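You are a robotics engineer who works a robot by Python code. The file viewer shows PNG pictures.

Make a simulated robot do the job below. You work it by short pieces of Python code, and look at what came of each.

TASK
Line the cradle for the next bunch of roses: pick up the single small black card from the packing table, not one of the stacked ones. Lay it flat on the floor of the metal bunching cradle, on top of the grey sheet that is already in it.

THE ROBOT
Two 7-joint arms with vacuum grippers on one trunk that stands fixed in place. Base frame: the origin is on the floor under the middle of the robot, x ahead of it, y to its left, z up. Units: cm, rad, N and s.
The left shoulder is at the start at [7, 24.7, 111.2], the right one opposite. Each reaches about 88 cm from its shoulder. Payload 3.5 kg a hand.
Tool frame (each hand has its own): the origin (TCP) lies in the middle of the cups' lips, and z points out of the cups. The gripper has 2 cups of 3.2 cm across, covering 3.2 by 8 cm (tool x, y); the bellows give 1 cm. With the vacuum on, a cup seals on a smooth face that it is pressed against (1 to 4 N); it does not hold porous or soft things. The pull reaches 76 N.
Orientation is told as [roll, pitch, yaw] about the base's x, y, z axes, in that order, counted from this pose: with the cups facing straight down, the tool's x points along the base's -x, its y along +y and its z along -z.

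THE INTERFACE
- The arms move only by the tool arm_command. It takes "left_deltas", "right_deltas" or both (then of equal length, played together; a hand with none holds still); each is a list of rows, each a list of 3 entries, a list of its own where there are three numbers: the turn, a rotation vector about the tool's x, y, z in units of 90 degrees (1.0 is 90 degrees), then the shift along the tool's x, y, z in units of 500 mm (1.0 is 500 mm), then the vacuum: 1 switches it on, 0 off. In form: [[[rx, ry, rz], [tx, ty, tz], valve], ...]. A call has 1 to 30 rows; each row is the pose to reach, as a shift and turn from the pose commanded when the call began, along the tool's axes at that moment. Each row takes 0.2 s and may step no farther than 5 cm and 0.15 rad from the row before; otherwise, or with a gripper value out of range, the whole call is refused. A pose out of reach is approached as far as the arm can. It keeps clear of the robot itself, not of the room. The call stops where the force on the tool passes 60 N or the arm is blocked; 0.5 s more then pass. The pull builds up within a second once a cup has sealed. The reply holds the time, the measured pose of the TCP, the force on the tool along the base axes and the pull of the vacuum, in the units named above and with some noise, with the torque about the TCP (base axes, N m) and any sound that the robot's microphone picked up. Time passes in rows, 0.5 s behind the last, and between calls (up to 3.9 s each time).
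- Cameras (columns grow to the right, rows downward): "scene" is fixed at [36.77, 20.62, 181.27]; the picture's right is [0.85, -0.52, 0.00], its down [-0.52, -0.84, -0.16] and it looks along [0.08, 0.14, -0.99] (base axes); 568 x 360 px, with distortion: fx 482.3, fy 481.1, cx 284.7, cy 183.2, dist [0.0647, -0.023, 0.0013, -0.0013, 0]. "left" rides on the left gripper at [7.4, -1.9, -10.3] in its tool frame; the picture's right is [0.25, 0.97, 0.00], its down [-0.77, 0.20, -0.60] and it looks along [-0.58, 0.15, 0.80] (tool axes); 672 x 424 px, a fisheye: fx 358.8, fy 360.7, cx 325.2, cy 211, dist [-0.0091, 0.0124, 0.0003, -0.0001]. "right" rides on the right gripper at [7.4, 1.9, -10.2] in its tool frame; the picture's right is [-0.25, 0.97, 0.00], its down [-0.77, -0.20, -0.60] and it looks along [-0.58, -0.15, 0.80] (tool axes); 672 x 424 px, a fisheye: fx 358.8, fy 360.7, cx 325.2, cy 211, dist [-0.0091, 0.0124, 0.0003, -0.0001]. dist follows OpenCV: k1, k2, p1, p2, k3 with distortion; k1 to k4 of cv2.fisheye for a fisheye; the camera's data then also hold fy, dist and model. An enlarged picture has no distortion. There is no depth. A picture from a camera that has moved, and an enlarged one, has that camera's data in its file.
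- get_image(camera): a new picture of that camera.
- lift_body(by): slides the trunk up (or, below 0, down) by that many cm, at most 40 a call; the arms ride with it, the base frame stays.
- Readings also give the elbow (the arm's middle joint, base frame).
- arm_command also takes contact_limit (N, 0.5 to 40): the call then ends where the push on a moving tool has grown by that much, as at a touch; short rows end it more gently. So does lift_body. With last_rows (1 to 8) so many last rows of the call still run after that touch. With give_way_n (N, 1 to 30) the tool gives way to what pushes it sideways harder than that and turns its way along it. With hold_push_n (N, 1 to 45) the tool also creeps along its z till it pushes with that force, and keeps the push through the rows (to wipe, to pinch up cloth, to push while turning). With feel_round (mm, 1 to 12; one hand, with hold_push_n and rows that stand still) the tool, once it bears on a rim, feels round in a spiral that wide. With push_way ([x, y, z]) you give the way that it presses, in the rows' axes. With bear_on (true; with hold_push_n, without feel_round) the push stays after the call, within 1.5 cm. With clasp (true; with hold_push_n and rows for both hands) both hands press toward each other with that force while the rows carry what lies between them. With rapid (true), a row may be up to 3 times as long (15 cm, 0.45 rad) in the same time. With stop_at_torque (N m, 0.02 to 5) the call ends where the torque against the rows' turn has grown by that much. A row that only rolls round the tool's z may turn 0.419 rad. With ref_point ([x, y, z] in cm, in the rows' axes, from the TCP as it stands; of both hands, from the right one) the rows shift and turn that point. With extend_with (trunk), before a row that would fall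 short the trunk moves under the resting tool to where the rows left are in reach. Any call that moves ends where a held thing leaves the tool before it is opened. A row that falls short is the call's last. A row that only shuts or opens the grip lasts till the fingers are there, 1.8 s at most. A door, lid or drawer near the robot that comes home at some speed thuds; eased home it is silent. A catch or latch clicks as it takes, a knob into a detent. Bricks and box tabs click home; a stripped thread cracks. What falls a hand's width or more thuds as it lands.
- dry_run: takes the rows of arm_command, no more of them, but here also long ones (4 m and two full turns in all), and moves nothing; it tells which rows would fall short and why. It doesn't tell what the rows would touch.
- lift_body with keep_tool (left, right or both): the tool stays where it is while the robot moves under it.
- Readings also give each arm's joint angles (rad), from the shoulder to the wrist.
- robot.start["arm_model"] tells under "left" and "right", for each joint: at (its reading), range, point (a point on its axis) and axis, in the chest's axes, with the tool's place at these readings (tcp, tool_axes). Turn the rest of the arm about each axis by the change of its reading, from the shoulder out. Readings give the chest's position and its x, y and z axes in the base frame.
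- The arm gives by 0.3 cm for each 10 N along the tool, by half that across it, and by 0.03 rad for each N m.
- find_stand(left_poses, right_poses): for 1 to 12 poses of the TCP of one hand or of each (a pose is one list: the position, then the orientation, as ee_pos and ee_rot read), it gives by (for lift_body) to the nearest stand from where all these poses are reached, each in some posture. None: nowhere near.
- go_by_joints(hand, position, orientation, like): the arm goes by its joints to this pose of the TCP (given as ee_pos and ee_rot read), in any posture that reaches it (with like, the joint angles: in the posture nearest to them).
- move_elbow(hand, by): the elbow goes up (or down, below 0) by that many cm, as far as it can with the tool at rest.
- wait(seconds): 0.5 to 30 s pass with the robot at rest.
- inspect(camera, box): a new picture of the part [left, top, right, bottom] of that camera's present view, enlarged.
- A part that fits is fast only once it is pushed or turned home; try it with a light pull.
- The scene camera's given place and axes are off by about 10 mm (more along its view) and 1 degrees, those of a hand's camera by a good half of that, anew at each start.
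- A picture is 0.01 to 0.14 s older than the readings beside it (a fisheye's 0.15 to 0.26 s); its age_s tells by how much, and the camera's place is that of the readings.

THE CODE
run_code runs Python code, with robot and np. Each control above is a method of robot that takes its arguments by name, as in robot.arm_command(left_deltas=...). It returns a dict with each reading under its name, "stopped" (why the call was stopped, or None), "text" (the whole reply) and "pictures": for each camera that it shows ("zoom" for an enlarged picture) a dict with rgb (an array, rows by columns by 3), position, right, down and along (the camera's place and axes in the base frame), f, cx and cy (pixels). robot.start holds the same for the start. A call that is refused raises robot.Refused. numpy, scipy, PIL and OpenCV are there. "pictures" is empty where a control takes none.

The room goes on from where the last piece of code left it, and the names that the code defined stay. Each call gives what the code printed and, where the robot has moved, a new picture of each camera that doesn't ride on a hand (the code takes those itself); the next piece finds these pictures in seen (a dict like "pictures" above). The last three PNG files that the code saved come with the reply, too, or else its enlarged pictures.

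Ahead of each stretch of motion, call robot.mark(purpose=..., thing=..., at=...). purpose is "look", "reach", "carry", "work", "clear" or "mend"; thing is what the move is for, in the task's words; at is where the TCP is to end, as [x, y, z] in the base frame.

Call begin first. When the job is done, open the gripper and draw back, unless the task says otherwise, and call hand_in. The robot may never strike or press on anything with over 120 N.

Request:
begin()

```text
The code runs in /workdir/runs/start0.
time: 0.0
left_ee_pos: [36.83, 54.18, 116.92]
left_ee_rot: [0.0, 0.001, 0.0]
left_wrist_force: [-0.2, 0.1, -0.6]
left_torque: [-0.02, 0.0, -0.01]
left_pull: 0.1
left_joint angles: [2.768, 0.016, -1.169, 1.716, -0.853, -1.117, -0.344]
left_elbow: [21.12, 28.1, 143.9]
right_ee_pos: [54.21, 1.34, 117.28]
right_ee_rot: [0.0, 0.0, 0.001]
right_wrist_force: [0.0, 0.0, 0.4]
right_torque: [0.01, 0.02, 0.01]
right_pull: 0.1
right_joint angles: [2.587, -0.241, 0.686, 1.148, 0.86, -1.335, -0.145]
right_elbow: [26.88, -14.19, 139.26]
trunk travel left (down, up): [-60.8, 23.2]
chest position: [0.08, 0.01, 111.21]
chest axes: [[1.0, 0.0004, -0.0001], [-0.0004, 1.0, -0.0002], [0.0001, 0.0002, 1.0]]
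at 0 s; pictures: scene
```

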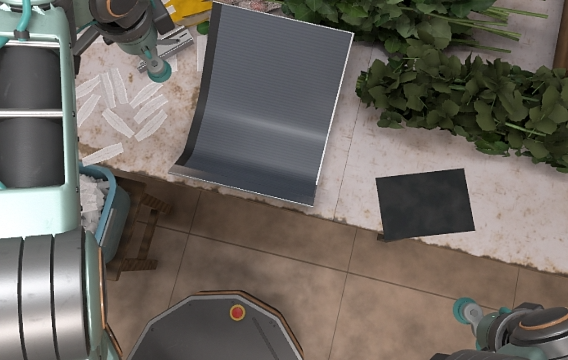

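```python
from PIL import Image
import json
print({k:v for k,v in robot.start.items() if k not in('pictures',)})
def save(p,name,scale=1):
    im=Image.fromarray(p['rgb'])
    if scale!=1: im=im.resize((int(im.width*scale),int(im.height*scale)),Image.LANCZOS)
    im.save(name)
P={}
for c in ['scene','left','right']:
    r=robot.get_image(camera=c)
    p=r['pictures'][c];P[c]=p
    print(c,{k:v for k,v in p.items() if k!='rgb'})
    save(p,c+'.png',2)
```

```text
{'stopped': None, 'text': 'time: 0.0\nleft_ee_pos: [36.83, 54.18, 116.92]\nleft_ee_rot: [0.0, 0.001, 0.0]\nleft_wrist_force: [-0.2, 0.1, -0.6]\nleft_torque: [-0.02, 0.0, -0.01]\nleft_pull: 0.1\nleft_joint angles: [2.768, 0.016, -1.169, 1.716, -0.853, -1.117, -0.344]\nleft_elbow: [21.12, 28.1, 143.9]\nright_ee_pos: [54.21, 1.34, 117.28]\nright_ee_rot: [0.0, 0.0, 0.001]\nright_wrist_force: [0.0, 0.0, 0.4]\nright_torque: [0.01, 0.02, 0.01]\nright_pull: 0.1\nright_joint angles: [2.587, -0.241, 0.686, 1.148, 0.86, -1.335, -0.145]\nright_elbow: [26.88, -14.19, 139.26]\ntrunk travel left (down, up): [-60.8, 23.2]\nchest position: [0.08, 0.01, 111.21]\nchest axes: [[1.0, 0.0004, -0.0001], [-0.0004, 1.0, -0.0002], [0.0001, 0.0002, 1.0]]', 'time': 0.0, 'left_ee_pos': [36.83, 54.18, 116.92], 'left_ee_rot': [0.0, 0.001, 0.0], 'left_wrist_force': [-0.2, 0.1, -0.6], 'left_torque': [-0.02, 0.0, -0.01], 'left_pull': 0.1, 'left_joint angles': [2.768, 0.016, -1.169, 1.716, -0.853, -1.117, -0.344], 'left_elbow': [21.12, 28.1, 143.9], 'right_ee_pos': [54.21, 1.34, 117.28], 'right_ee_rot': [0.0, 0.0, 0.001], 'right_wrist_force': [0.0, 0.0, 0.4], 'right_torque': [0.01, 0.02, 0.01], 'right_pull': 0.1, 'right_joint angles': [2.587, -0.241, 0.686, 1.148, 0.86, -1.335, -0.145], 'right_elbow': [26.88, -14.19, 139.26], 'trunk travel left (down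, up)': [-60.8, 23.2], 'chest position': [0.08, 0.01, 111.21], 'chest axes': [[1.0, 0.0004, -0.0001], [-0.0004, 1.0, -0.0002], [0.0001, 0.0002, 1.0]], 'arm_model': {'left': {'at': [2.76757, 0.01501, -1.16972, 1.71601, -0.85364, -1.11631, -0.34348], 'range': [[-1.15192, 2.96706], [-0.40143, 2.56563], [-2.56563, 2.56563], [0.03491, 2.51327], [-1.46608, 1.46608], [-2.00713, 2.00713], [-3.00197, 3.00197]], 'point': [[6.99, 17.4, 0.01], [6.99, 24.65, 0.01], [10.9, 24.81, 9.99], [21.14, 28.04, 32.78], [30.16, 51.77, 28.19], [36.73, 54.12, 24.79], [36.73, 54.13, 19.29]], 'axis': [[0.0, -1.0, -0.0002], [-0.9309, -0.0001, 0.3652], [-0.3651, -0.0148, -0.9308], [-0.8592, 0.3904, 0.3308], [0.4131, 0.1478, 0.8986], [0.3371, -0.9415, -0.0001], [-0.0002, -0.0002, 1.0]], 'slides': [False, False, False, False, False, False, False], 'tcp': [36.73, 54.13, 5.79], 'tool_axes': [[-1.0, -0.0004, -0.0002], [-0.0004, 1.0, 0.0002], [0.0002, 0.0002, -1.0]]}, 'right': {'at': [2.58571, -0.24016, 0.68504, 1.14878, 0.85992, -1.33535, -0.14556], 'range': [[-1.15192, 2.96706], [-0.40143, 2.56563], [-2.56563, 2.56563], [0.03491, 2.51327], [-1.46608, 1.46608], [-2.00713, 2.00713], [-3.00197, 3.00197]], 'point': [[6.99, -17.44, 0.01], [6.99, -24.69, 0.0], [12.48, -22.14, 8.85], [27.09, -14.29, 27.82], [46.69, 2.46, 26.97], [54.17, 1.36, 25.16], [54.17, 1.37, 19.66]], 'axis': [[0.0, -1.0, -0.0002], [0.8495, 0.0001, -0.5275], [0.5124, 0.2377, 0.8252], [-0.6347, 0.7521, 0.1775], [-0.2305, 0.0349, -0.9724], [-0.1447, -0.9895, -0.0012], [0.0003, 0.0012, -1.0]], 'slides': [False, False, False, False, False, False, False], 'tcp': [54.17, 1.39, 6.16], 'tool_axes': [[-1.0, -0.0002, -0.0003], [-0.0002, 1.0, 0.0012], [0.0003, 0.0012, -1.0]]}}}
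scene {'position': array([ 36.77,  20.62, 181.27]), 'right': array([ 0.8526, -0.5226,  0.    ]), 'down': array([-0.5159, -0.8417, -0.1592]), 'along': array([ 0.0832,  0.1357, -0.9872]), 'f': 482.3, 'cx': 284.7, 'cy': 183.2, 'fy': 481.1, 'dist': array([ 0.0647, -0.023 ,  0.0013, -0.0013,  0.    ]), 'model': 'radial', 'age_s': 0.135}
left {'position': array([ 29.23,  52.26, 127.36]), 'right': array([-2.524e-01,  9.676e-01,  5.000e-04]), 'down': array([0.7708, 0.2007, 0.6047]), 'along': array([ 0.585 ,  0.153 , -0.7965]), 'f': 358.8, 'cx': 325.2, 'cy': 211.0, 'fy': 360.7, 'dist': array([-0.0091,  0.0124,  0.0003, -0.0001]), 'model': 'fisheye', 'age_s': 0.199}
right {'position': array([ 46.81,   3.45, 127.78]), 'right': array([ 2.517e-01,  9.678e-01, -1.000e-04]), 'down': array([ 0.7715, -0.2005,  0.6038]), 'along': array([ 0.5844, -0.1522, -0.7971]), 'f': 358.8, 'cx': 325.2, 'cy': 211.0, 'fy': 360.7, 'dist': array([-0.0091,  0.0124,  0.0003, -0.0001]), 'model': 'fisheye', 'age_s': 0.175}
at 0 s; pictures: scene.png, left.png, right.png
```

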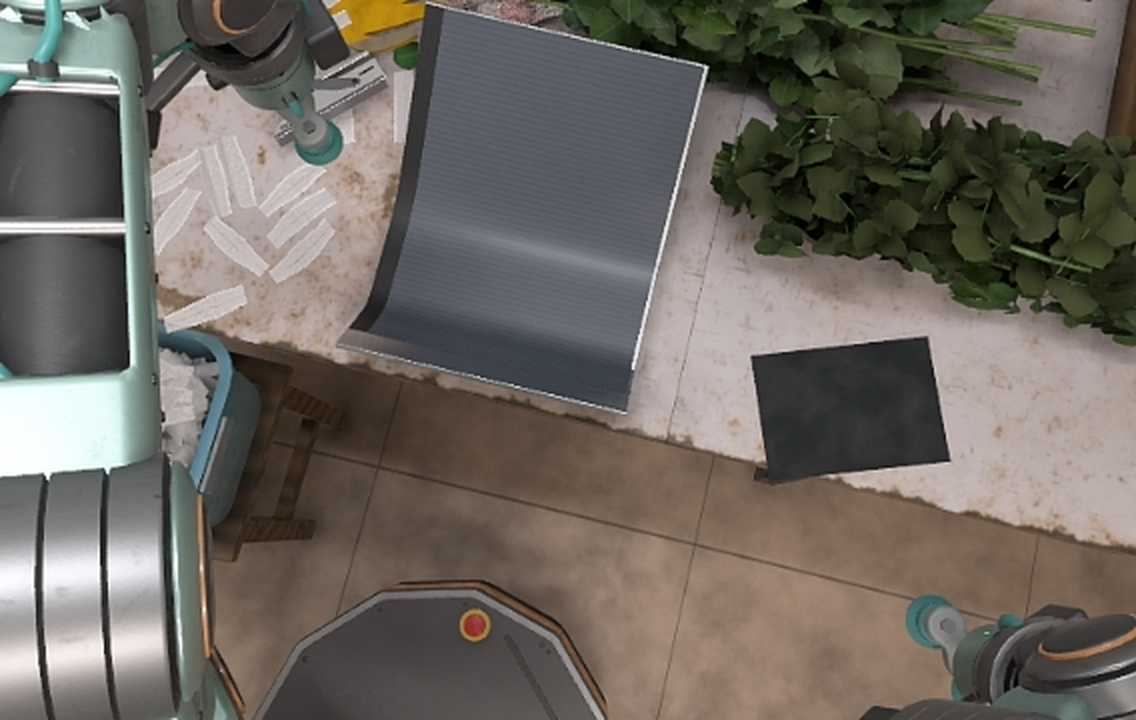

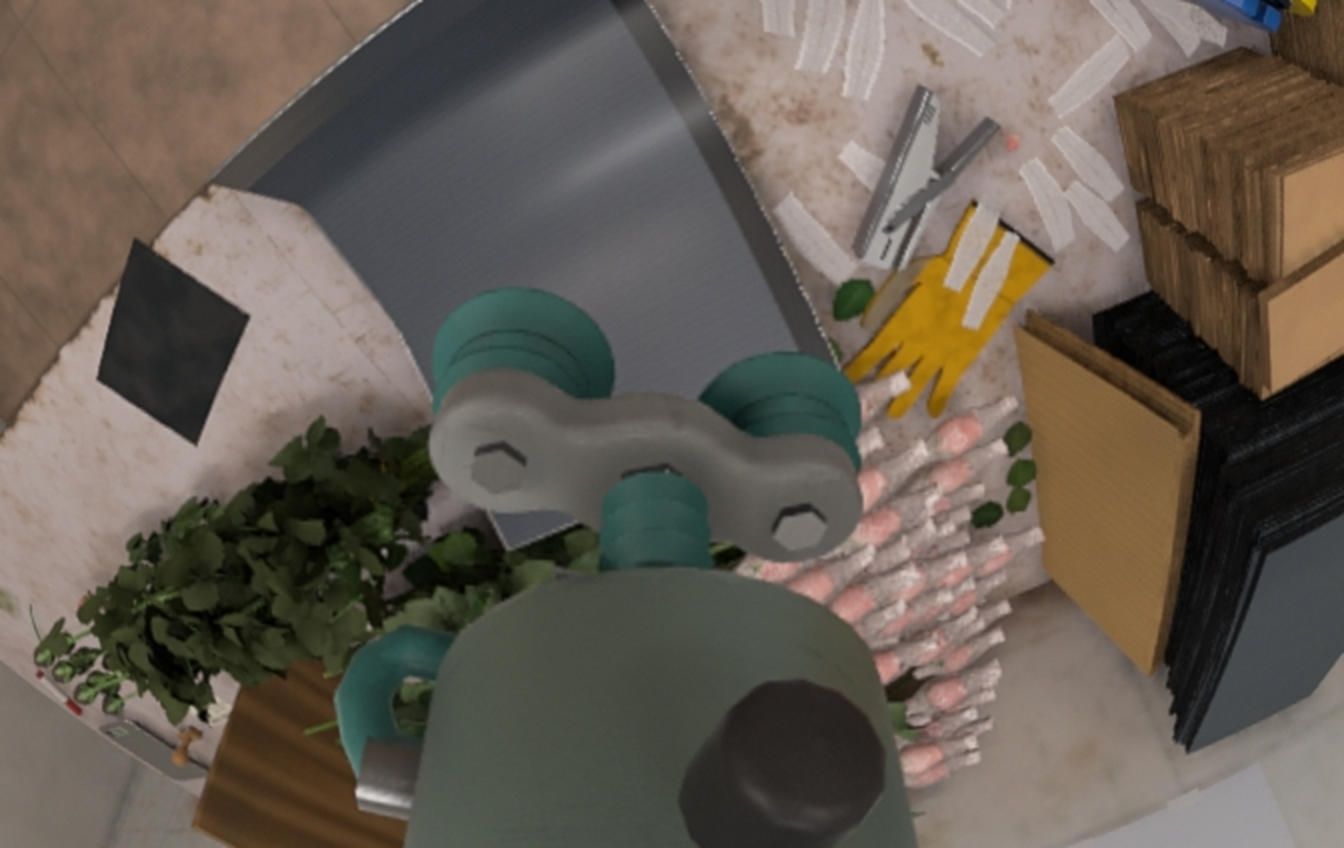

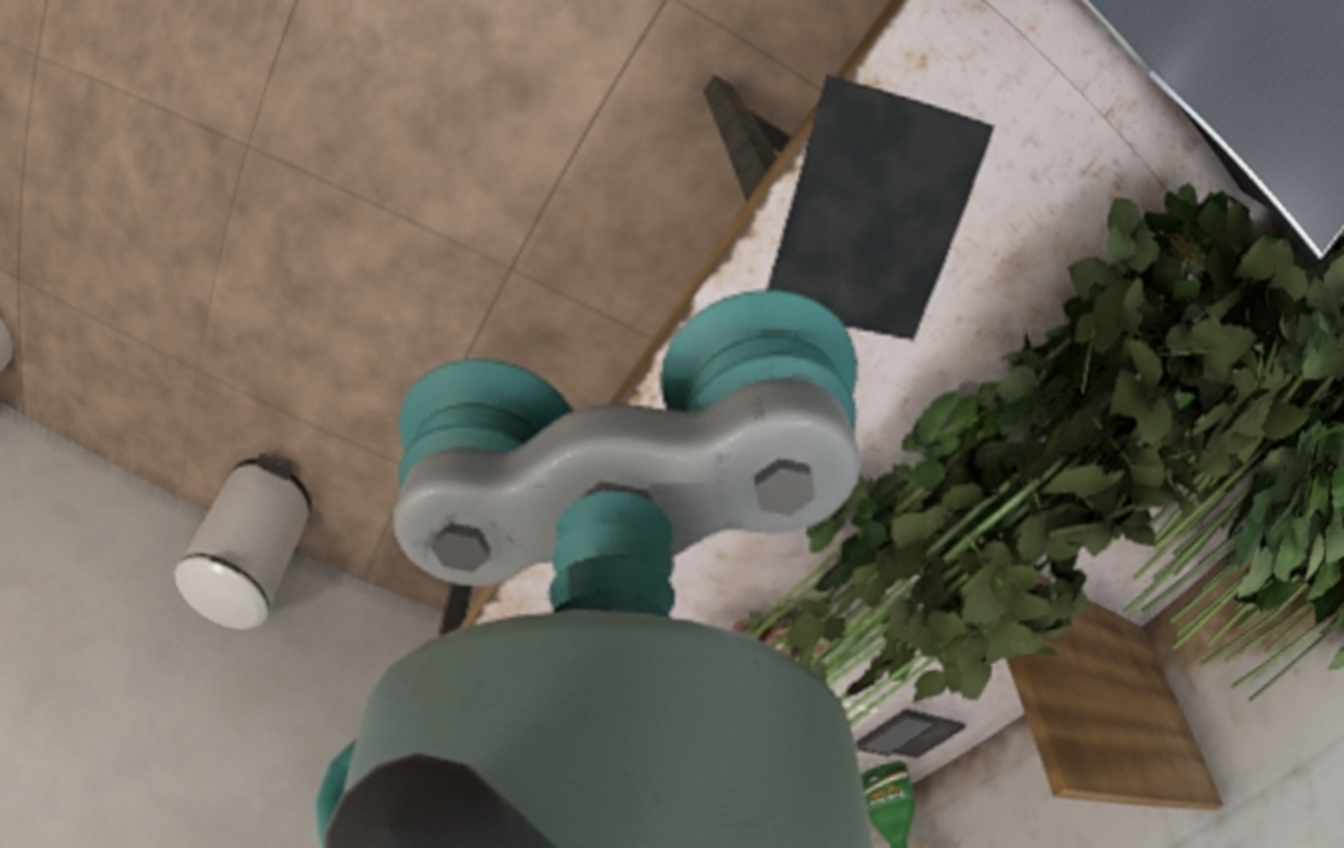

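```python
import cv2
def Kmat(p): return np.array([[p['f'],0,p['cx']],[0,p.get('fy',p['f']),p['cy']],[0,0,1.]])
def ray(p,u,v):
    pt=np.array([[[u,v]]],float);K=Kmat(p)
    if p.get('model')=='fisheye': x=cv2.fisheye.undistortPoints(pt,K,np.array(p['dist'],float).reshape(4,1))[0,0]
    elif p.get('dist') is not None: x=cv2.undistortPoints(pt,K,np.array(p['dist'],float))[0,0]
    else: x=np.array([(u-K[0,2])/K[0,0],(v-K[1,2])/K[1,1]])
    d=x[0]*np.array(p['right'])+x[1]*np.array(p['down'])+np.array(p['along'])
    return np.array(p['position'],float),d/np.linalg.norm(d)
def proj(p,X):
    X=np.atleast_2d(X).astype(float)
    R=np.array([p['right'],p['down'],p['along']]);c=(X-p['position'])@R.T;K=Kmat(p)
    if p.get('model')=='fisheye': return cv2.fisheye.projectPoints(c.reshape(-1,1,3),np.zeros(3),np.zeros(3),K,np.array(p['dist'],float))[0].reshape(-1,2)
    d=p.get('dist'); d=np.zeros(5) if d is None else np.array(d,float)
    return cv2.projectPoints(c,np.zeros(3),np.zeros(3),K,d)[0].reshape(-1,2)
def tri(rays):
    A=np.zeros((3,3));b=np.zeros(3)
    for o,d in rays:
        M=np.eye(3)-np.outer(d,d);A+=M;b+=M@o
    X=np.linalg.solve(A,b)
    return X,[round(float(np.linalg.norm(np.cross(X-o,d))),2) for o,d in rays]
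def onz(r,z):
    o,d=r;return o+d*(z-o[2])/d[2]
Z={}
for n,c,b in [('sc_card','scene',[360,150,490,255]),('sc_cr','scene',[150,0,380,220]),('l_cr','left',[80,0,440,300])]:
    r=robot.inspect(camera=c,box=b);p=r['pictures']['zoom'];Z[n]=p
    print(n,p['rgb'].shape,{k:v for k,v in p.items() if k!='rgb'})
    save(p,n+'.png')
```

```text
sc_card (357, 568, 3) {'position': array([ 36.77,  20.62, 181.27]), 'right': array([ 0.8526, -0.5226,  0.    ]), 'down': array([-0.5159, -0.8417, -0.1592]), 'along': array([ 0.0832,  0.1357, -0.9872]), 'f': 1642.0, 'cx': -190.3, 'cy': 113.1, 'age_s': 0.135}
sc_cr (357, 568, 3) {'position': array([ 36.77,  20.62, 181.27]), 'right': array([ 0.8526, -0.5226,  0.    ]), 'down': array([-0.5159, -0.8417, -0.1592]), 'along': array([ 0.0832,  0.1357, -0.9872]), 'f': 786.5, 'cx': 315.5, 'cy': 297.2, 'age_s': 0.135}
l_cr (672, 672, 3) {'position': array([ 29.23,  52.26, 127.36]), 'right': array([-2.524e-01,  9.676e-01,  5.000e-04]), 'down': array([0.7708, 0.2007, 0.6047]), 'along': array([ 0.585 ,  0.153 , -0.7965]), 'f': 504.1, 'cx': 481.1, 'cy': 465.6, 'age_s': 0.199}
at 0 s; pictures: sc_card.png, sc_cr.png, l_cr.png
```

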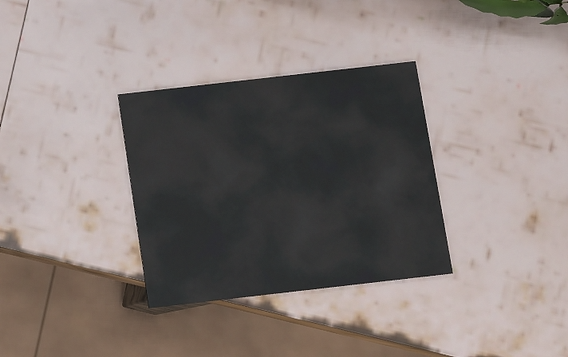

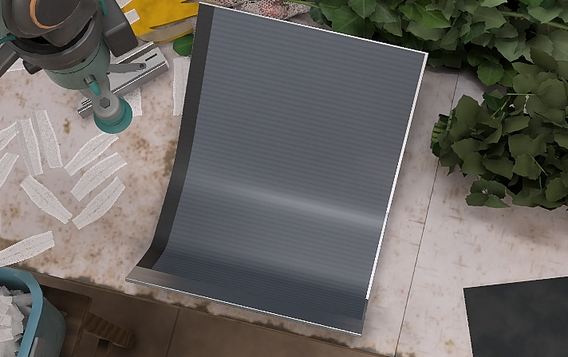

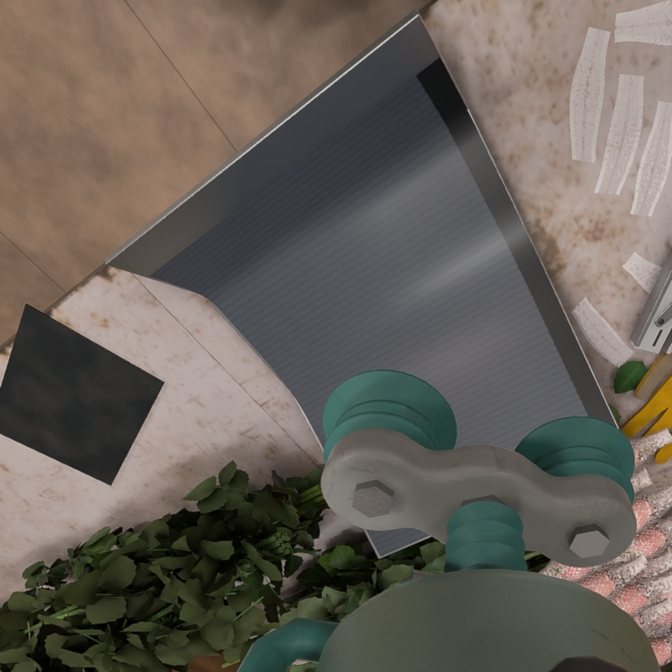

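```python
for n,c,b in [('r_card','right',[370,20,520,185]),('r_cr','right',[510,0,672,160]),('l_card','left',[30,100,150,240])]:
    r=robot.inspect(camera=c,box=b);p=r['pictures']['zoom'];Z[n]=p
    print(n,p['rgb'].shape,{k:v for k,v in p.items() if k!='rgb'})
    save(p,n+'.png')
```

```text
r_card (672, 672, 3) {'position': array([ 46.81,   3.45, 127.78]), 'right': array([ 2.517e-01,  9.678e-01, -1.000e-04]), 'down': array([ 0.7715, -0.2005,  0.6038]), 'along': array([ 0.5844, -0.1522, -0.7971]), 'f': 1138.6, 'cx': -122.2, 'cy': 754.2, 'age_s': 0.175}
r_cr (672, 672, 3) {'position': array([ 46.81,   3.45, 127.78]), 'right': array([ 2.517e-01,  9.678e-01, -1.000e-04]), 'down': array([ 0.7715, -0.2005,  0.6038]), 'along': array([ 0.5844, -0.1522, -0.7971]), 'f': 338.1, 'cx': -53.1, 'cy': 724.8, 'age_s': 0.175}
l_card (672, 672, 3) {'position': array([ 29.23,  52.26, 127.36]), 'right': array([-2.524e-01,  9.676e-01,  5.000e-04]), 'down': array([0.7708, 0.2007, 0.6047]), 'along': array([ 0.585 ,  0.153 , -0.7965]), 'f': 1130.1, 'cx': 1274.7, 'cy': 514.6, 'age_s': 0.199}
at 0 s; pictures: r_card.png, r_cr.png, l_card.png
```

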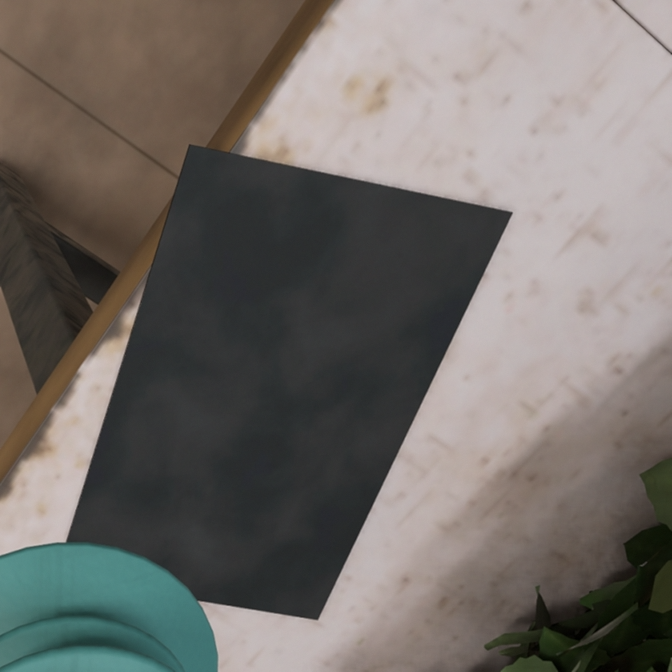

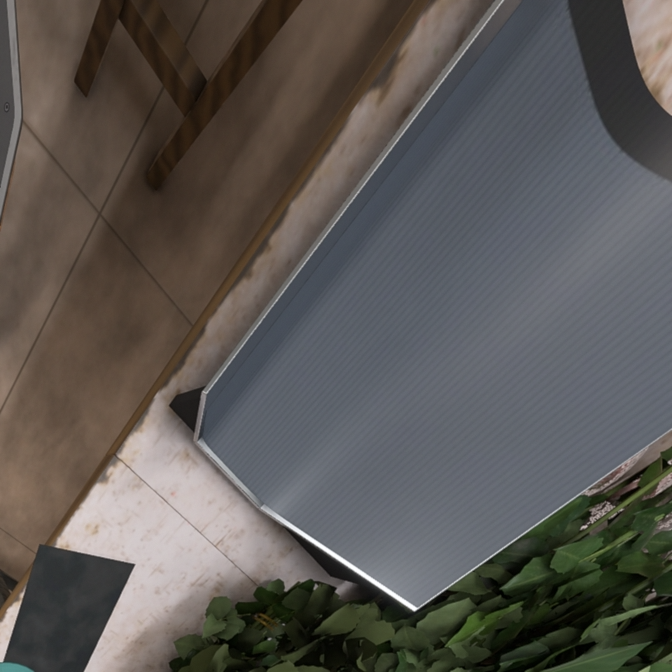

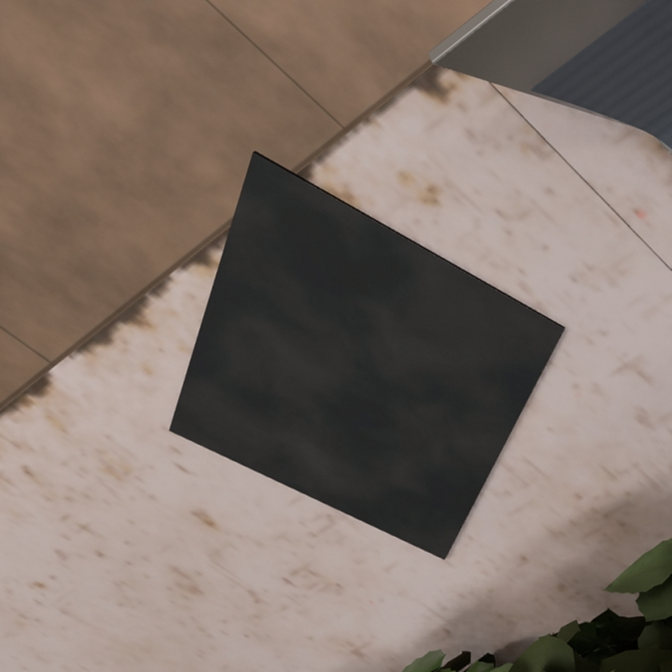

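```python
obs={'A':{'sc_card':(149,308),'r_card':(189.5,144.5),'l_card':(254,152)},
'B':{'sc_card':(118.5,94.5),'r_card':(512.5,212),'l_card':(565,327)},
'C':{'sc_card':(415.5,61),'r_card':(318.5,619.5),'l_card':(445,559)},
'D':{'sc_card':(452.5,273),'l_card':(169.5,431)},
'nearR':{'sc_cr':(362,334),'r_cr':(205,392),'l_cr':(107,262)},
'nearL':{'sc_cr':(126,280),'l_cr':(419,13)},
'farR':{'sc_cr':(427.5,53.5),'r_cr':(416,610),'l_cr':(380,557)},
}
T={}
for k,o in obs.items():
    X,e=tri([ray(Z[n],*uv) for n,uv in o.items()]);T[k]=X
    print(k,X.round(2),e)
    if len(o)==3:
        ks=list(o)
        for i in range(3):
            X,e=tri([ray(Z[n],*o[n]) for j,n in enumerate(ks) if j!=i]);print('    wo',ks[i],X.round(2),e)
for a,b in ['AB','BC','CD','DA']: print(a,b,np.linalg.norm(T[a]-T[b]))
for n,c,b in [('s1','scene',[160,100,250,190]),('s2','scene',[280,130,360,215]),('s3','scene',[180,0,280,100])]:
    r=robot.inspect(camera=c,box=b);p=r['pictures']['zoom'];Z[n]=p
    print(n,p['rgb'].shape,{k:v for k,v in p.items() if k in('f','cx','cy')})
    save(p,n+'.png',2)
```

```text
A [57.29 13.22 78.11] [0.2, 0.16, 0.05]
    wo sc_card [57.42 13.2  78.06] [0.05, 0.05]
    wo r_card [57.17 13.28 78.22] [0.12, 0.12]
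    wo l_card [57.27 13.21 78.14] [0.18, 0.18]
B [62.99 25.52 78.19] [0.13, 0.15, 0.02]
    wo sc_card [63.08 25.5  78.15] [0.08, 0.08]
    wo r_card [62.87 25.55 78.28] [0.04, 0.04]
    wo l_card [62.98 25.5  78.25] [0.14, 0.14]
C [80.2  17.41 78.35] [0.04, 0.18, 0.16]
    wo sc_card [80.23 17.39 78.33] [0.17, 0.17]
    wo r_card [80.15 17.39 78.25] [0.07, 0.07]
    wo l_card [80.08 17.39 78.72] [0.09, 0.09]
D [74.44  5.12 78.26] [0.01, 0.01]
nearR [47.3  26.83 86.36] [0.09, 0.05, 0.07]
    wo sc_cr [47.35 26.8  86.35] [0.03, 0.03]
    wo r_cr [47.26 26.88 86.51] [0.07, 0.07]
    wo l_cr [47.28 26.88 86.17] [0.04, 0.04]
nearL [26.48 47.71 86.29] [0.42, 0.42]
farR [72.66 52.13 89.01] [0.17, 0.12, 0.16]
    wo sc_cr [72.68 52.02 89.01] [0.11, 0.11]
    wo r_cr [72.49 52.12 89.14] [0.14, 0.14]
    wo l_cr [72.79 52.34 88.85] [0.1, 0.1]
A B 13.553274831382438
B C 19.021910868829856
C D 13.570465321041343
D A 18.963468471726
s1 (357, 568, 3) {'f': 1912.2, 'cx': 598.5, 'cy': 330.2}
s2 (357, 568, 3) {'f': 2023.8, 'cx': 136.0, 'cy': 223.6}
s3 (357, 568, 3) {'f': 1736.4, 'cx': 479.6, 'cy': 656.3}
at 0 s; pictures: s1.png, s2.png, s3.png
```

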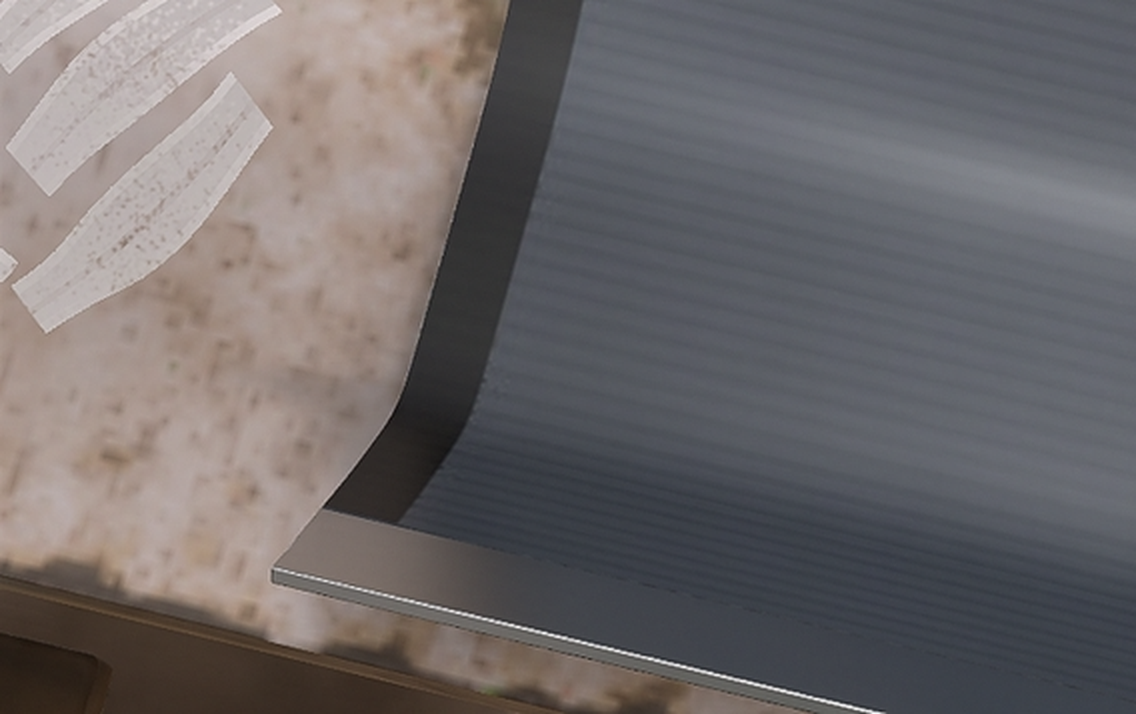

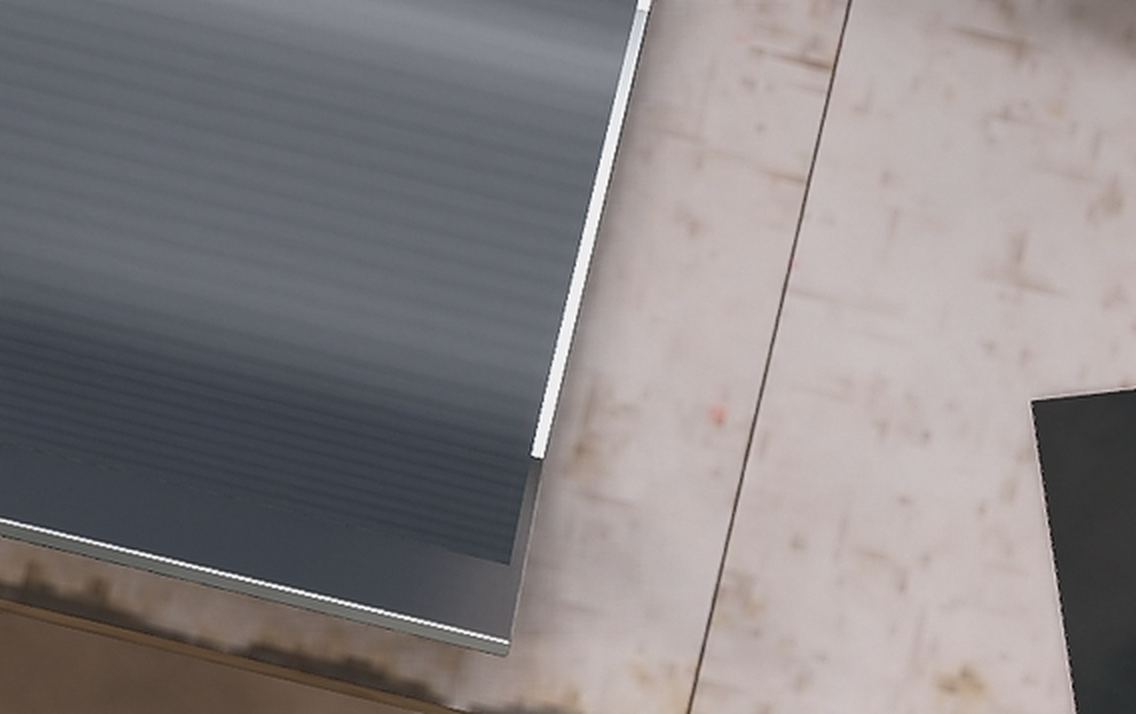

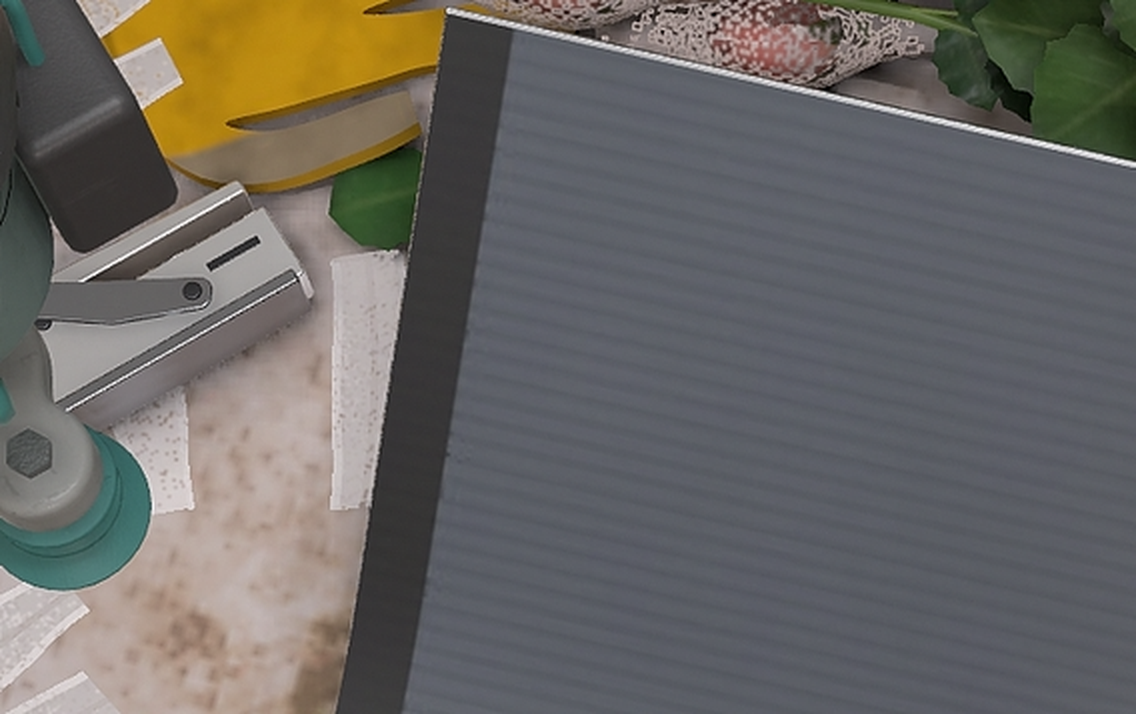

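```python
for n,c,b in [('r1','right',[520,0,600,60]),('s4','scene',[295,105,365,195]),('l2','left',[95,60,225,215])]:
    r=robot.inspect(camera=c,box=b);p=r['pictures']['zoom'];Z[n]=p
    print(n,p['rgb'].shape,{k:v for k,v in p.items() if k in('f','cx','cy')})
    save(p,n+'.png',2)
print(tri([ray(Z['s2'],269,229),ray(Z['r_cr'],197,440)]))
print(tri([ray(Z['s2'],321.5,5),ray(Z['r_cr'],263,508)]))
```

```text
r1 (672, 672, 3) {'f': 1373.6, 'cx': -891.9, 'cy': 1276.6}
s4 (357, 568, 3) {'f': 1912.2, 'cx': 104.6, 'cy': 310.5}
l2 (672, 672, 3) {'f': 1246.1, 'cx': 1017.3, 'cy': 655.7}
(array([51.20910826, 30.92104577, 78.77218201]), [0.13, 0.13])
(array([59.80133187, 39.35803201, 79.49681595]), [0.25, 0.25])
at 0 s; pictures: r1.png, s4.png, l2.png
```

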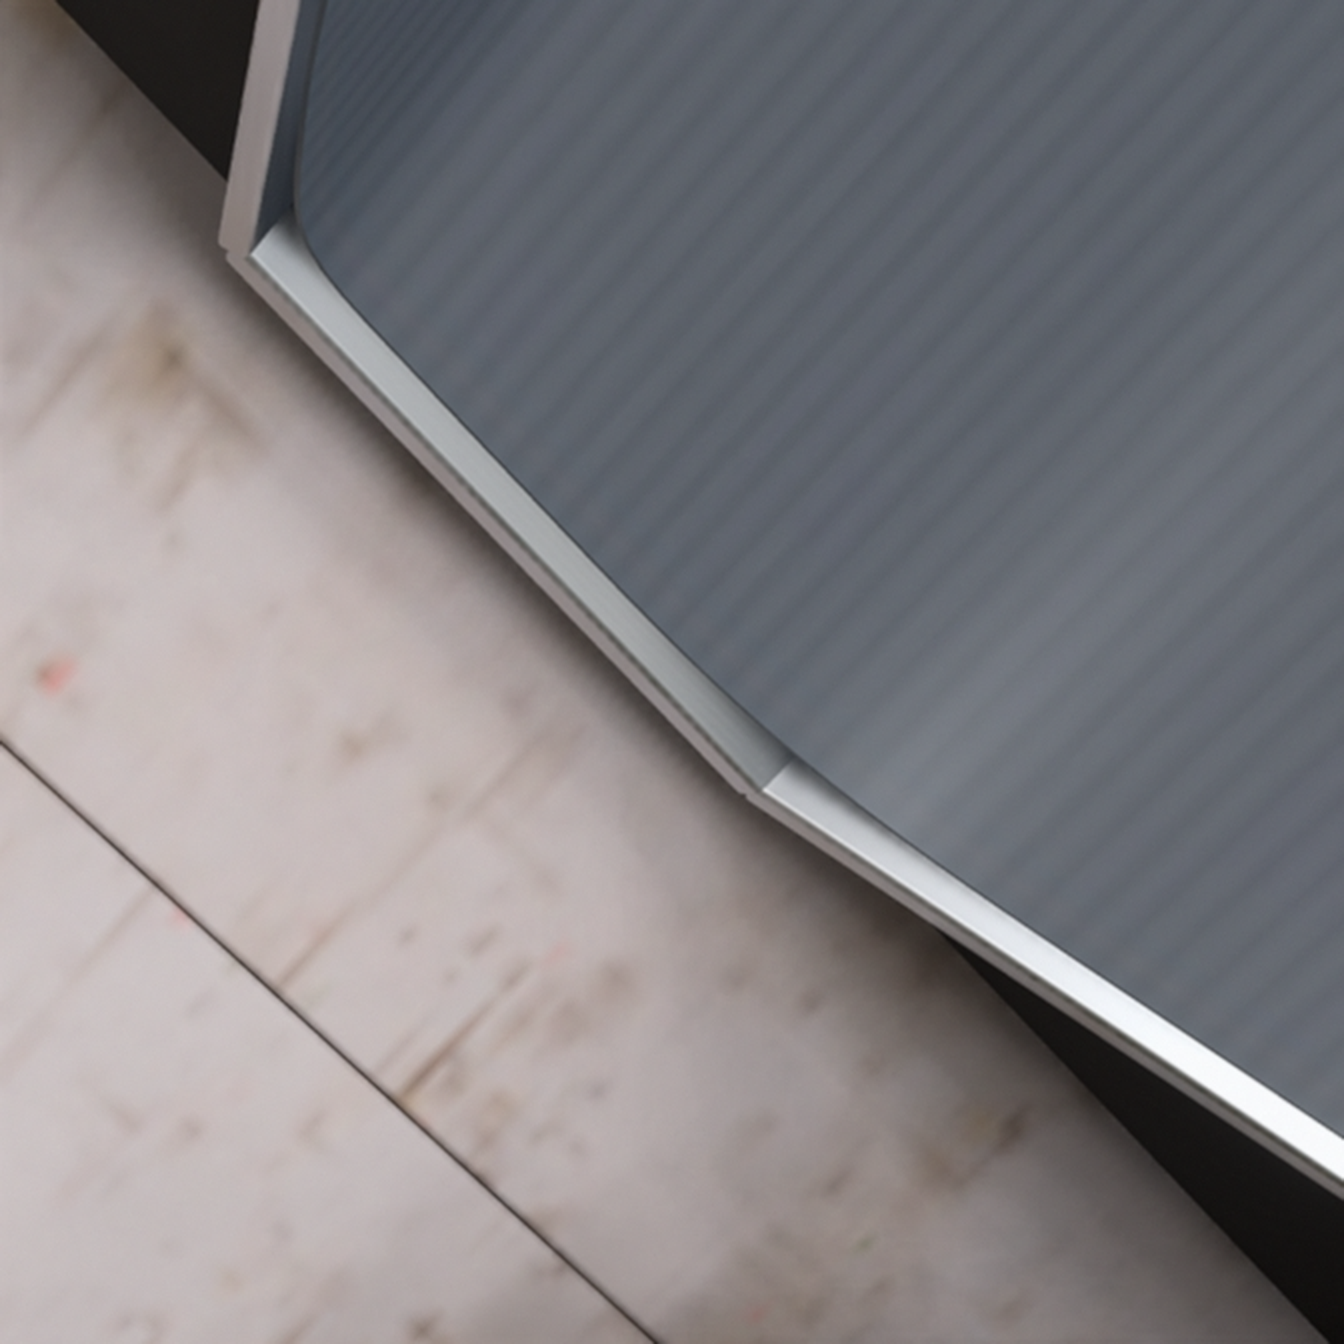

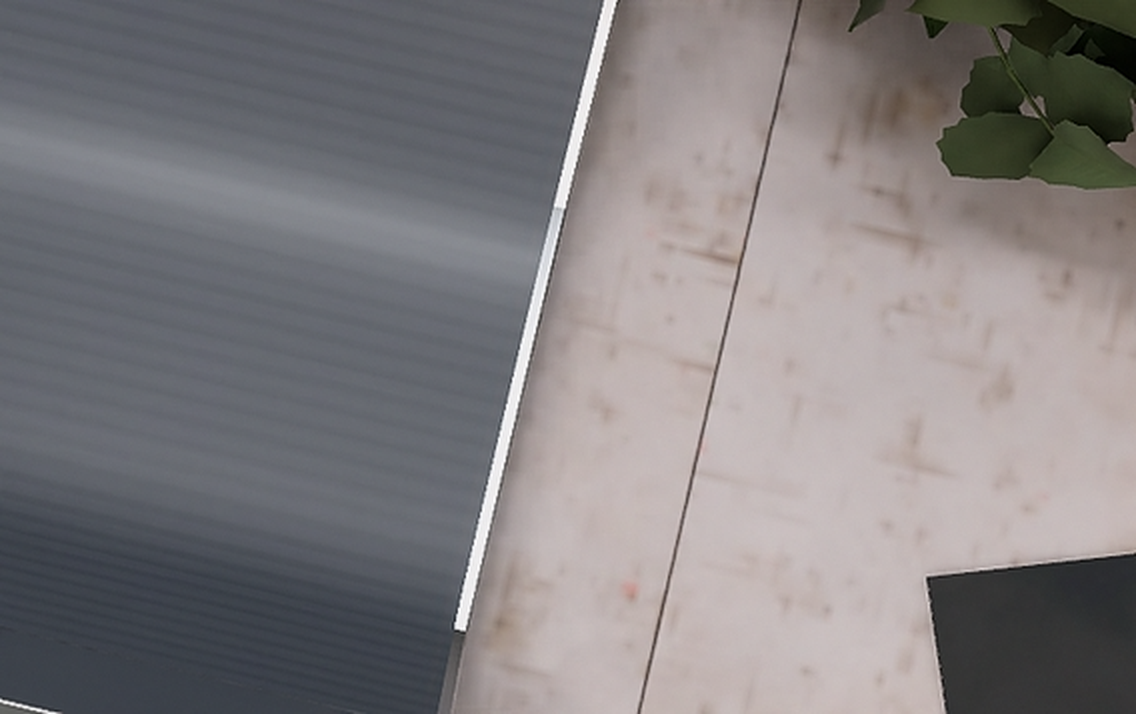

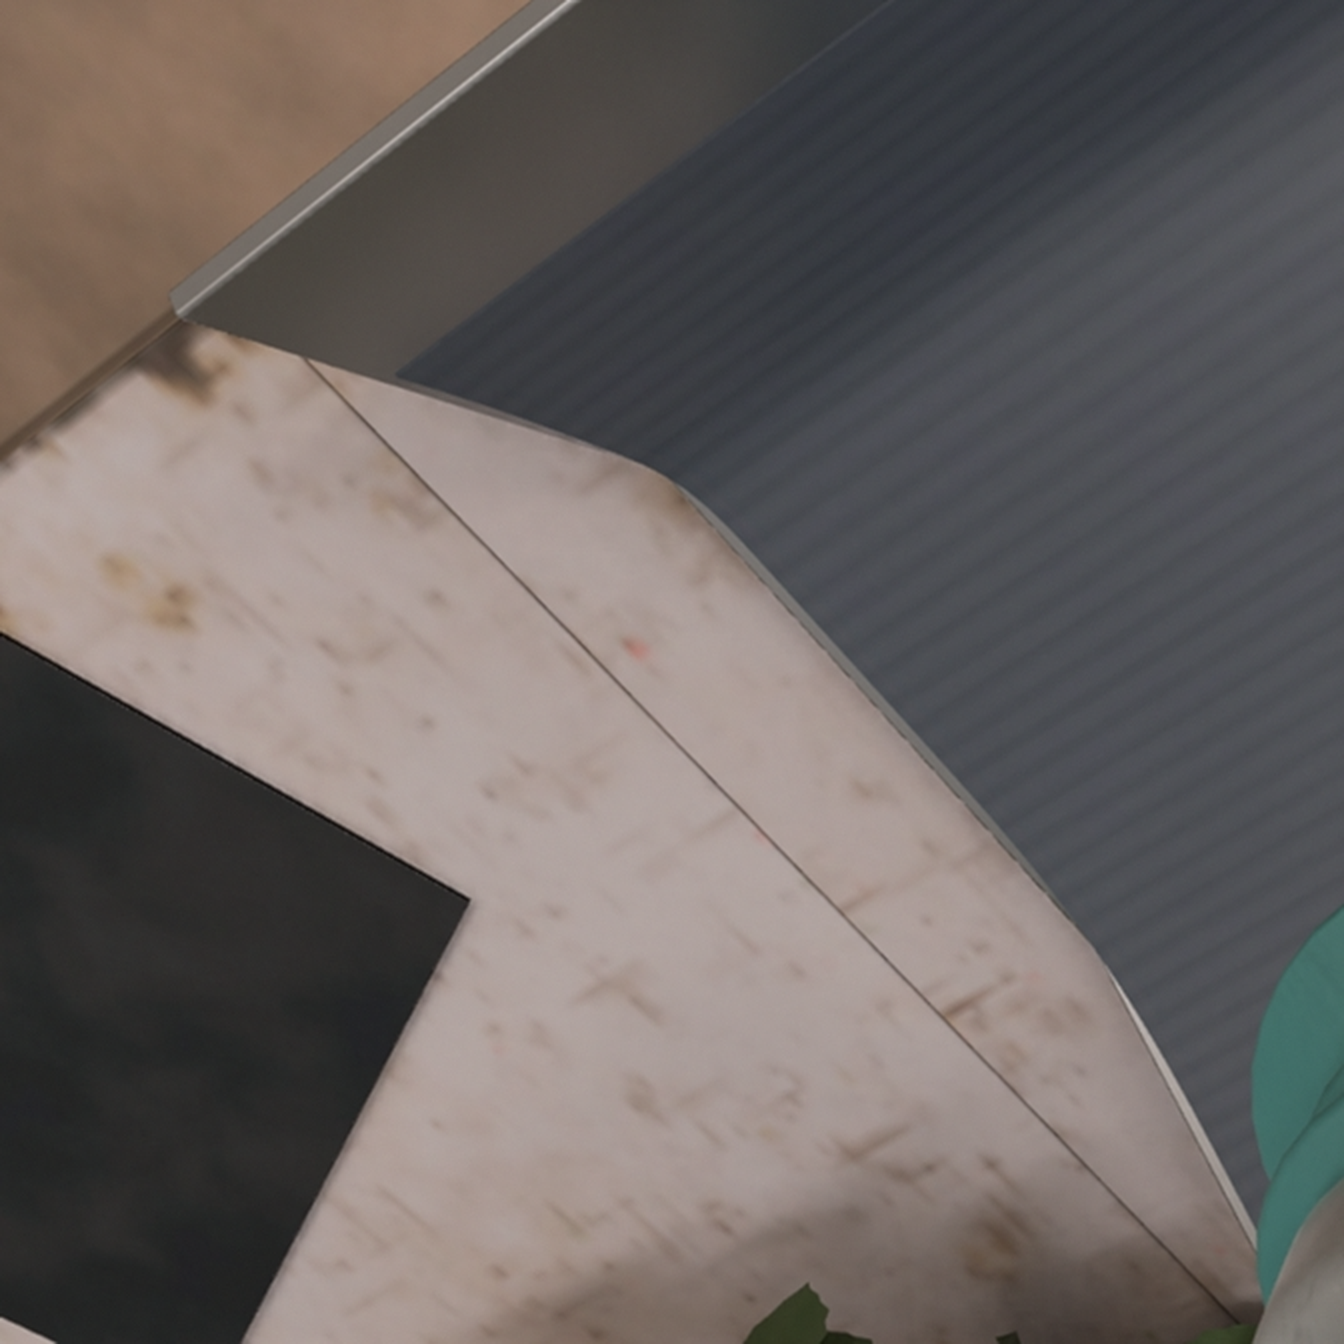

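```python
def h(u,v): return ((u+.5)/2-.5,(v+.5)/2-.5)
F1,e=tri([ray(Z['s4'],*h(466,632)),ray(Z['r1'],*h(249,257))]);print(F1,e)
F2,e=tri([ray(Z['s4'],*h(565,209)),ray(Z['r1'],*h(762,791))]);print(F2,e)
print('red spot',tri([ray(Z['s4'],*h(631,590)),ray(Z['r1'],*h(57,677)),ray(Z['l2'],*h(637,650))]))
print(np.linalg.norm(F1-F2))
# axis from rims in scene
nl=onz(ray(Z['s1'],*h(272,568)),86.36);nr=onz(ray(Z['s2'],*h(509,643)),86.36)
fl=onz(ray(Z['s3'],*h(447,9)),89.0);fr=onz(ray(Z['sc_cr'],427.5,53.5),89.0)
print(nl,nr,fl,fr)
for a,b in [(nl,nr),(fl,fr),(nr,fr),(nl,fl)]:
    d=b-a;print(np.linalg.norm(d[:2]),np.degrees(np.arctan2(d[1],d[0])))
ang=np.radians(-45.0)
ea=np.array([np.cos(ang),np.sin(ang),0]);eb=np.array([-np.sin(ang),np.cos(ang),0]);ez=np.array([0,0,1.])
O=F1.copy();O[2]=0
loc=lambda X:np.array([(X-O)@ea,(X-O)@eb,X[2]])
for n,X in [('F1',F1),('F2',F2),('nearR',T['nearR']),('farR',T['farR']),('nl',nl),('fl',fl)]: print(n,loc(X).round(2))
def ona(r,a):
    o,d=r;t=(a-(o-O)@ea)/(d@ea);return o+t*d
print('sheet edge (r1) a=-0.3/-0.4')
for uv in [(326,0),(303,130),(297,200),(310,245),(345,298),(420,380),(520,487),(620,590),(700,672),(790,752),(880,822),(1000,905),(1200,1035)]:
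    print(uv,loc(ona(ray(Z['r1'],*h(*uv)),-0.3)).round(2),loc(ona(ray(Z['r1'],*h(*uv)),-0.4)).round(2))
for k in 'ABCD': pass
cc=(T['A']+T['B']+T['C']+T['D'])/4
dl=(T['C']-T['B'])+(T['D']-T['A']);ds=(T['B']-T['A'])+(T['C']-T['D'])
print(cc,np.degrees(np.arctan2(dl[1],dl[0])),np.degrees(np.arctan2(ds[1],ds[0])))
```

```text
[51.33783202 30.82652051 78.98865081] [0.18, 0.18]
[59.91633579 39.36530842 79.03710361] [0.16, 0.16]
red spot (array([55.95750001, 29.48305345, 78.13984885]), [0.21, 0.14, 0.09])
12.103882581570781
[26.09539899 47.89759334 86.36      ] [47.08489804 26.77814438 86.36      ] [51.79895884 73.2436302  89.        ] [72.62706938 52.30739684 89.        ]
29.77566447499041 -45.17681652914853
29.53194975143727 -45.14833150486474
36.11295124648156 44.98550662140854
36.09840126003608 44.59873877436152
F1 [ 0.    0.   78.99]
F2 [3.000e-02 1.210e+01 7.904e+01]
nearR [-3.000e-02 -5.680e+00  8.636e+01]
farR [1.000e-02 3.014e+01 8.901e+01]
nl [-29.92  -5.78  86.36]
fl [-29.67  30.32  89.  ]
sheet edge (r1) a=-0.3/-0.4
(326, 0) [-0.3  -3.33 83.67] [-0.4  -3.21 83.4 ]
(303, 130) [-0.3  -1.4  81.22] [-0.4  -1.28 80.94]
(297, 200) [-0.3  -0.23 79.86] [-0.4  -0.09 79.57]
(310, 245) [-0.3   0.62 79.27] [-0.4   0.76 78.98]
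(345, 298) [-0.3   1.69 78.95] [-0.4   1.84 78.66]
(420, 380) [-0.3   3.43 78.88] [-0.4   3.59 78.59]
(520, 487) [-0.3   5.79 78.83] [-0.4   5.96 78.54]
(620, 590) [-0.3   8.15 78.87] [-0.4   8.33 78.57]
(700, 672) [-0.3  10.08 78.9 ] [-0.4  10.28 78.6 ]
(790, 752) [-0.3  11.99 79.2 ] [-0.4  12.2  78.91]
(880, 822) [-0.3  13.64 79.72] [-0.4  13.86 79.43]
(1000, 905) [-0.3  15.55 80.62] [-0.4  15.78 80.33]
(1200, 1035) [-0.3  18.44 82.27] [-0.4  18.69 81.99]
[68.72977272 15.31463616 78.22778619] -25.26049995683135 65.02550955974638
at 0 s; pictures: none, as the robot has not moved
```

```python
from scipy.spatial.transform import Rotation as Rot, Slerp
R0=np.diag([-1.,1,-1])
def Rof(rpy): return Rot.from_euler('xyz',rpy).as_matrix()@R0
def rows_for(p0,r0,poses,valve):
    Rs=Rof(r0);out=[]
    for i,(p,r) in enumerate(poses):
        rv=Rot.from_matrix(Rs.T@Rof(r)).as_rotvec()/(np.pi/2)
        t=Rs.T@(np.array(p)-np.array(p0))/50
        out.append([rv.tolist(),t.tolist(),valve[i] if hasattr(valve,'__len__') else valve])
    return out
def bez(ctrl,n,r0,r1,rspan=(0,1)):
    from math import comb
    ctrl=np.array(ctrl,float);m=len(ctrl)-1
    t=np.linspace(0,1,400);Pn=sum(comb(m,i)*((1-t)**(m-i)*t**i)[:,None]*ctrl[i] for i in range(m+1))
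    s=np.r_[0,np.cumsum(np.linalg.norm(np.diff(Pn,axis=0),axis=1))];s/=s[-1]
    out=[]
    for k in range(1,n+1):
        u=k/n;q=u*u*(3-2*u)
        w=np.clip((q-rspan[0])/(rspan[1]-rspan[0]),0,1)
        out.append((np.array([np.interp(q,s,Pn[:,j]) for j in range(3)]),np.array(r0)*(1-w)+np.array(r1)*w))
    return out
yawP=np.radians(-25.1);yawQ=np.radians(-45.1)
Q=O-13.9*ea+6.45*eb;Q[2]=80
print(Q)
print(robot.find_stand(left_poses=[[*cc,0,0,yawP],[cc[0],cc[1],92,0,0,yawP],[*Q,0,0,yawQ],[Q[0],Q[1],100,0,0,yawQ]])['text'])
p0=np.array(robot.start['left_ee_pos']);r0=np.array([0,0,0.])
pre=np.array([cc[0],cc[1],83.0])
path=bez([p0,[52,38,112],[cc[0],cc[1],100],pre],20,r0,[0,0,yawP])
print(np.array([p for p,r in path]).round(1))
print(robot.dry_run(left_deltas=rows_for(p0,r0,path+[([cc[0],cc[1],77.5],[0,0,yawP])],0))['text'])
for n,c,b in [('x1','right',[410,330,510,410]),('x2','left',[520,100,672,390])]:
    r=robot.inspect(camera=c,box=b);p=r['pictures']['zoom'];Z[n]=p
    save(p,n+'.png')
```

```text
[46.0698865 45.2161435 80.       ]
by: 0.0
[[ 37.1  53.8 116.8]
 [ 38.   52.9 116.5]
 [ 39.4  51.4 116. ]
 [ 41.2  49.4 115.3]
 [ 43.4  47.  114.4]
 [ 45.8  44.2 113.2]
 [ 48.3  41.1 111.9]
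 [ 51.   37.9 110.2]
 [ 53.8  34.5 108.4]
 [ 56.5  31.2 106.2]
 [ 59.1  27.9 103.9]
 [ 61.5  24.8 101.3]
 [ 63.7  22.   98.5]
 [ 65.5  19.6  95.5]
 [ 66.9  17.7  92.4]
 [ 67.9  16.4  89.5]
 [ 68.4  15.7  86.9]
 [ 68.7  15.4  84.8]
 [ 68.7  15.3  83.5]
 [ 68.7  15.3  83. ]]
every row is in reach
at 0 s; pictures: scene, x1.png, x2.png
```

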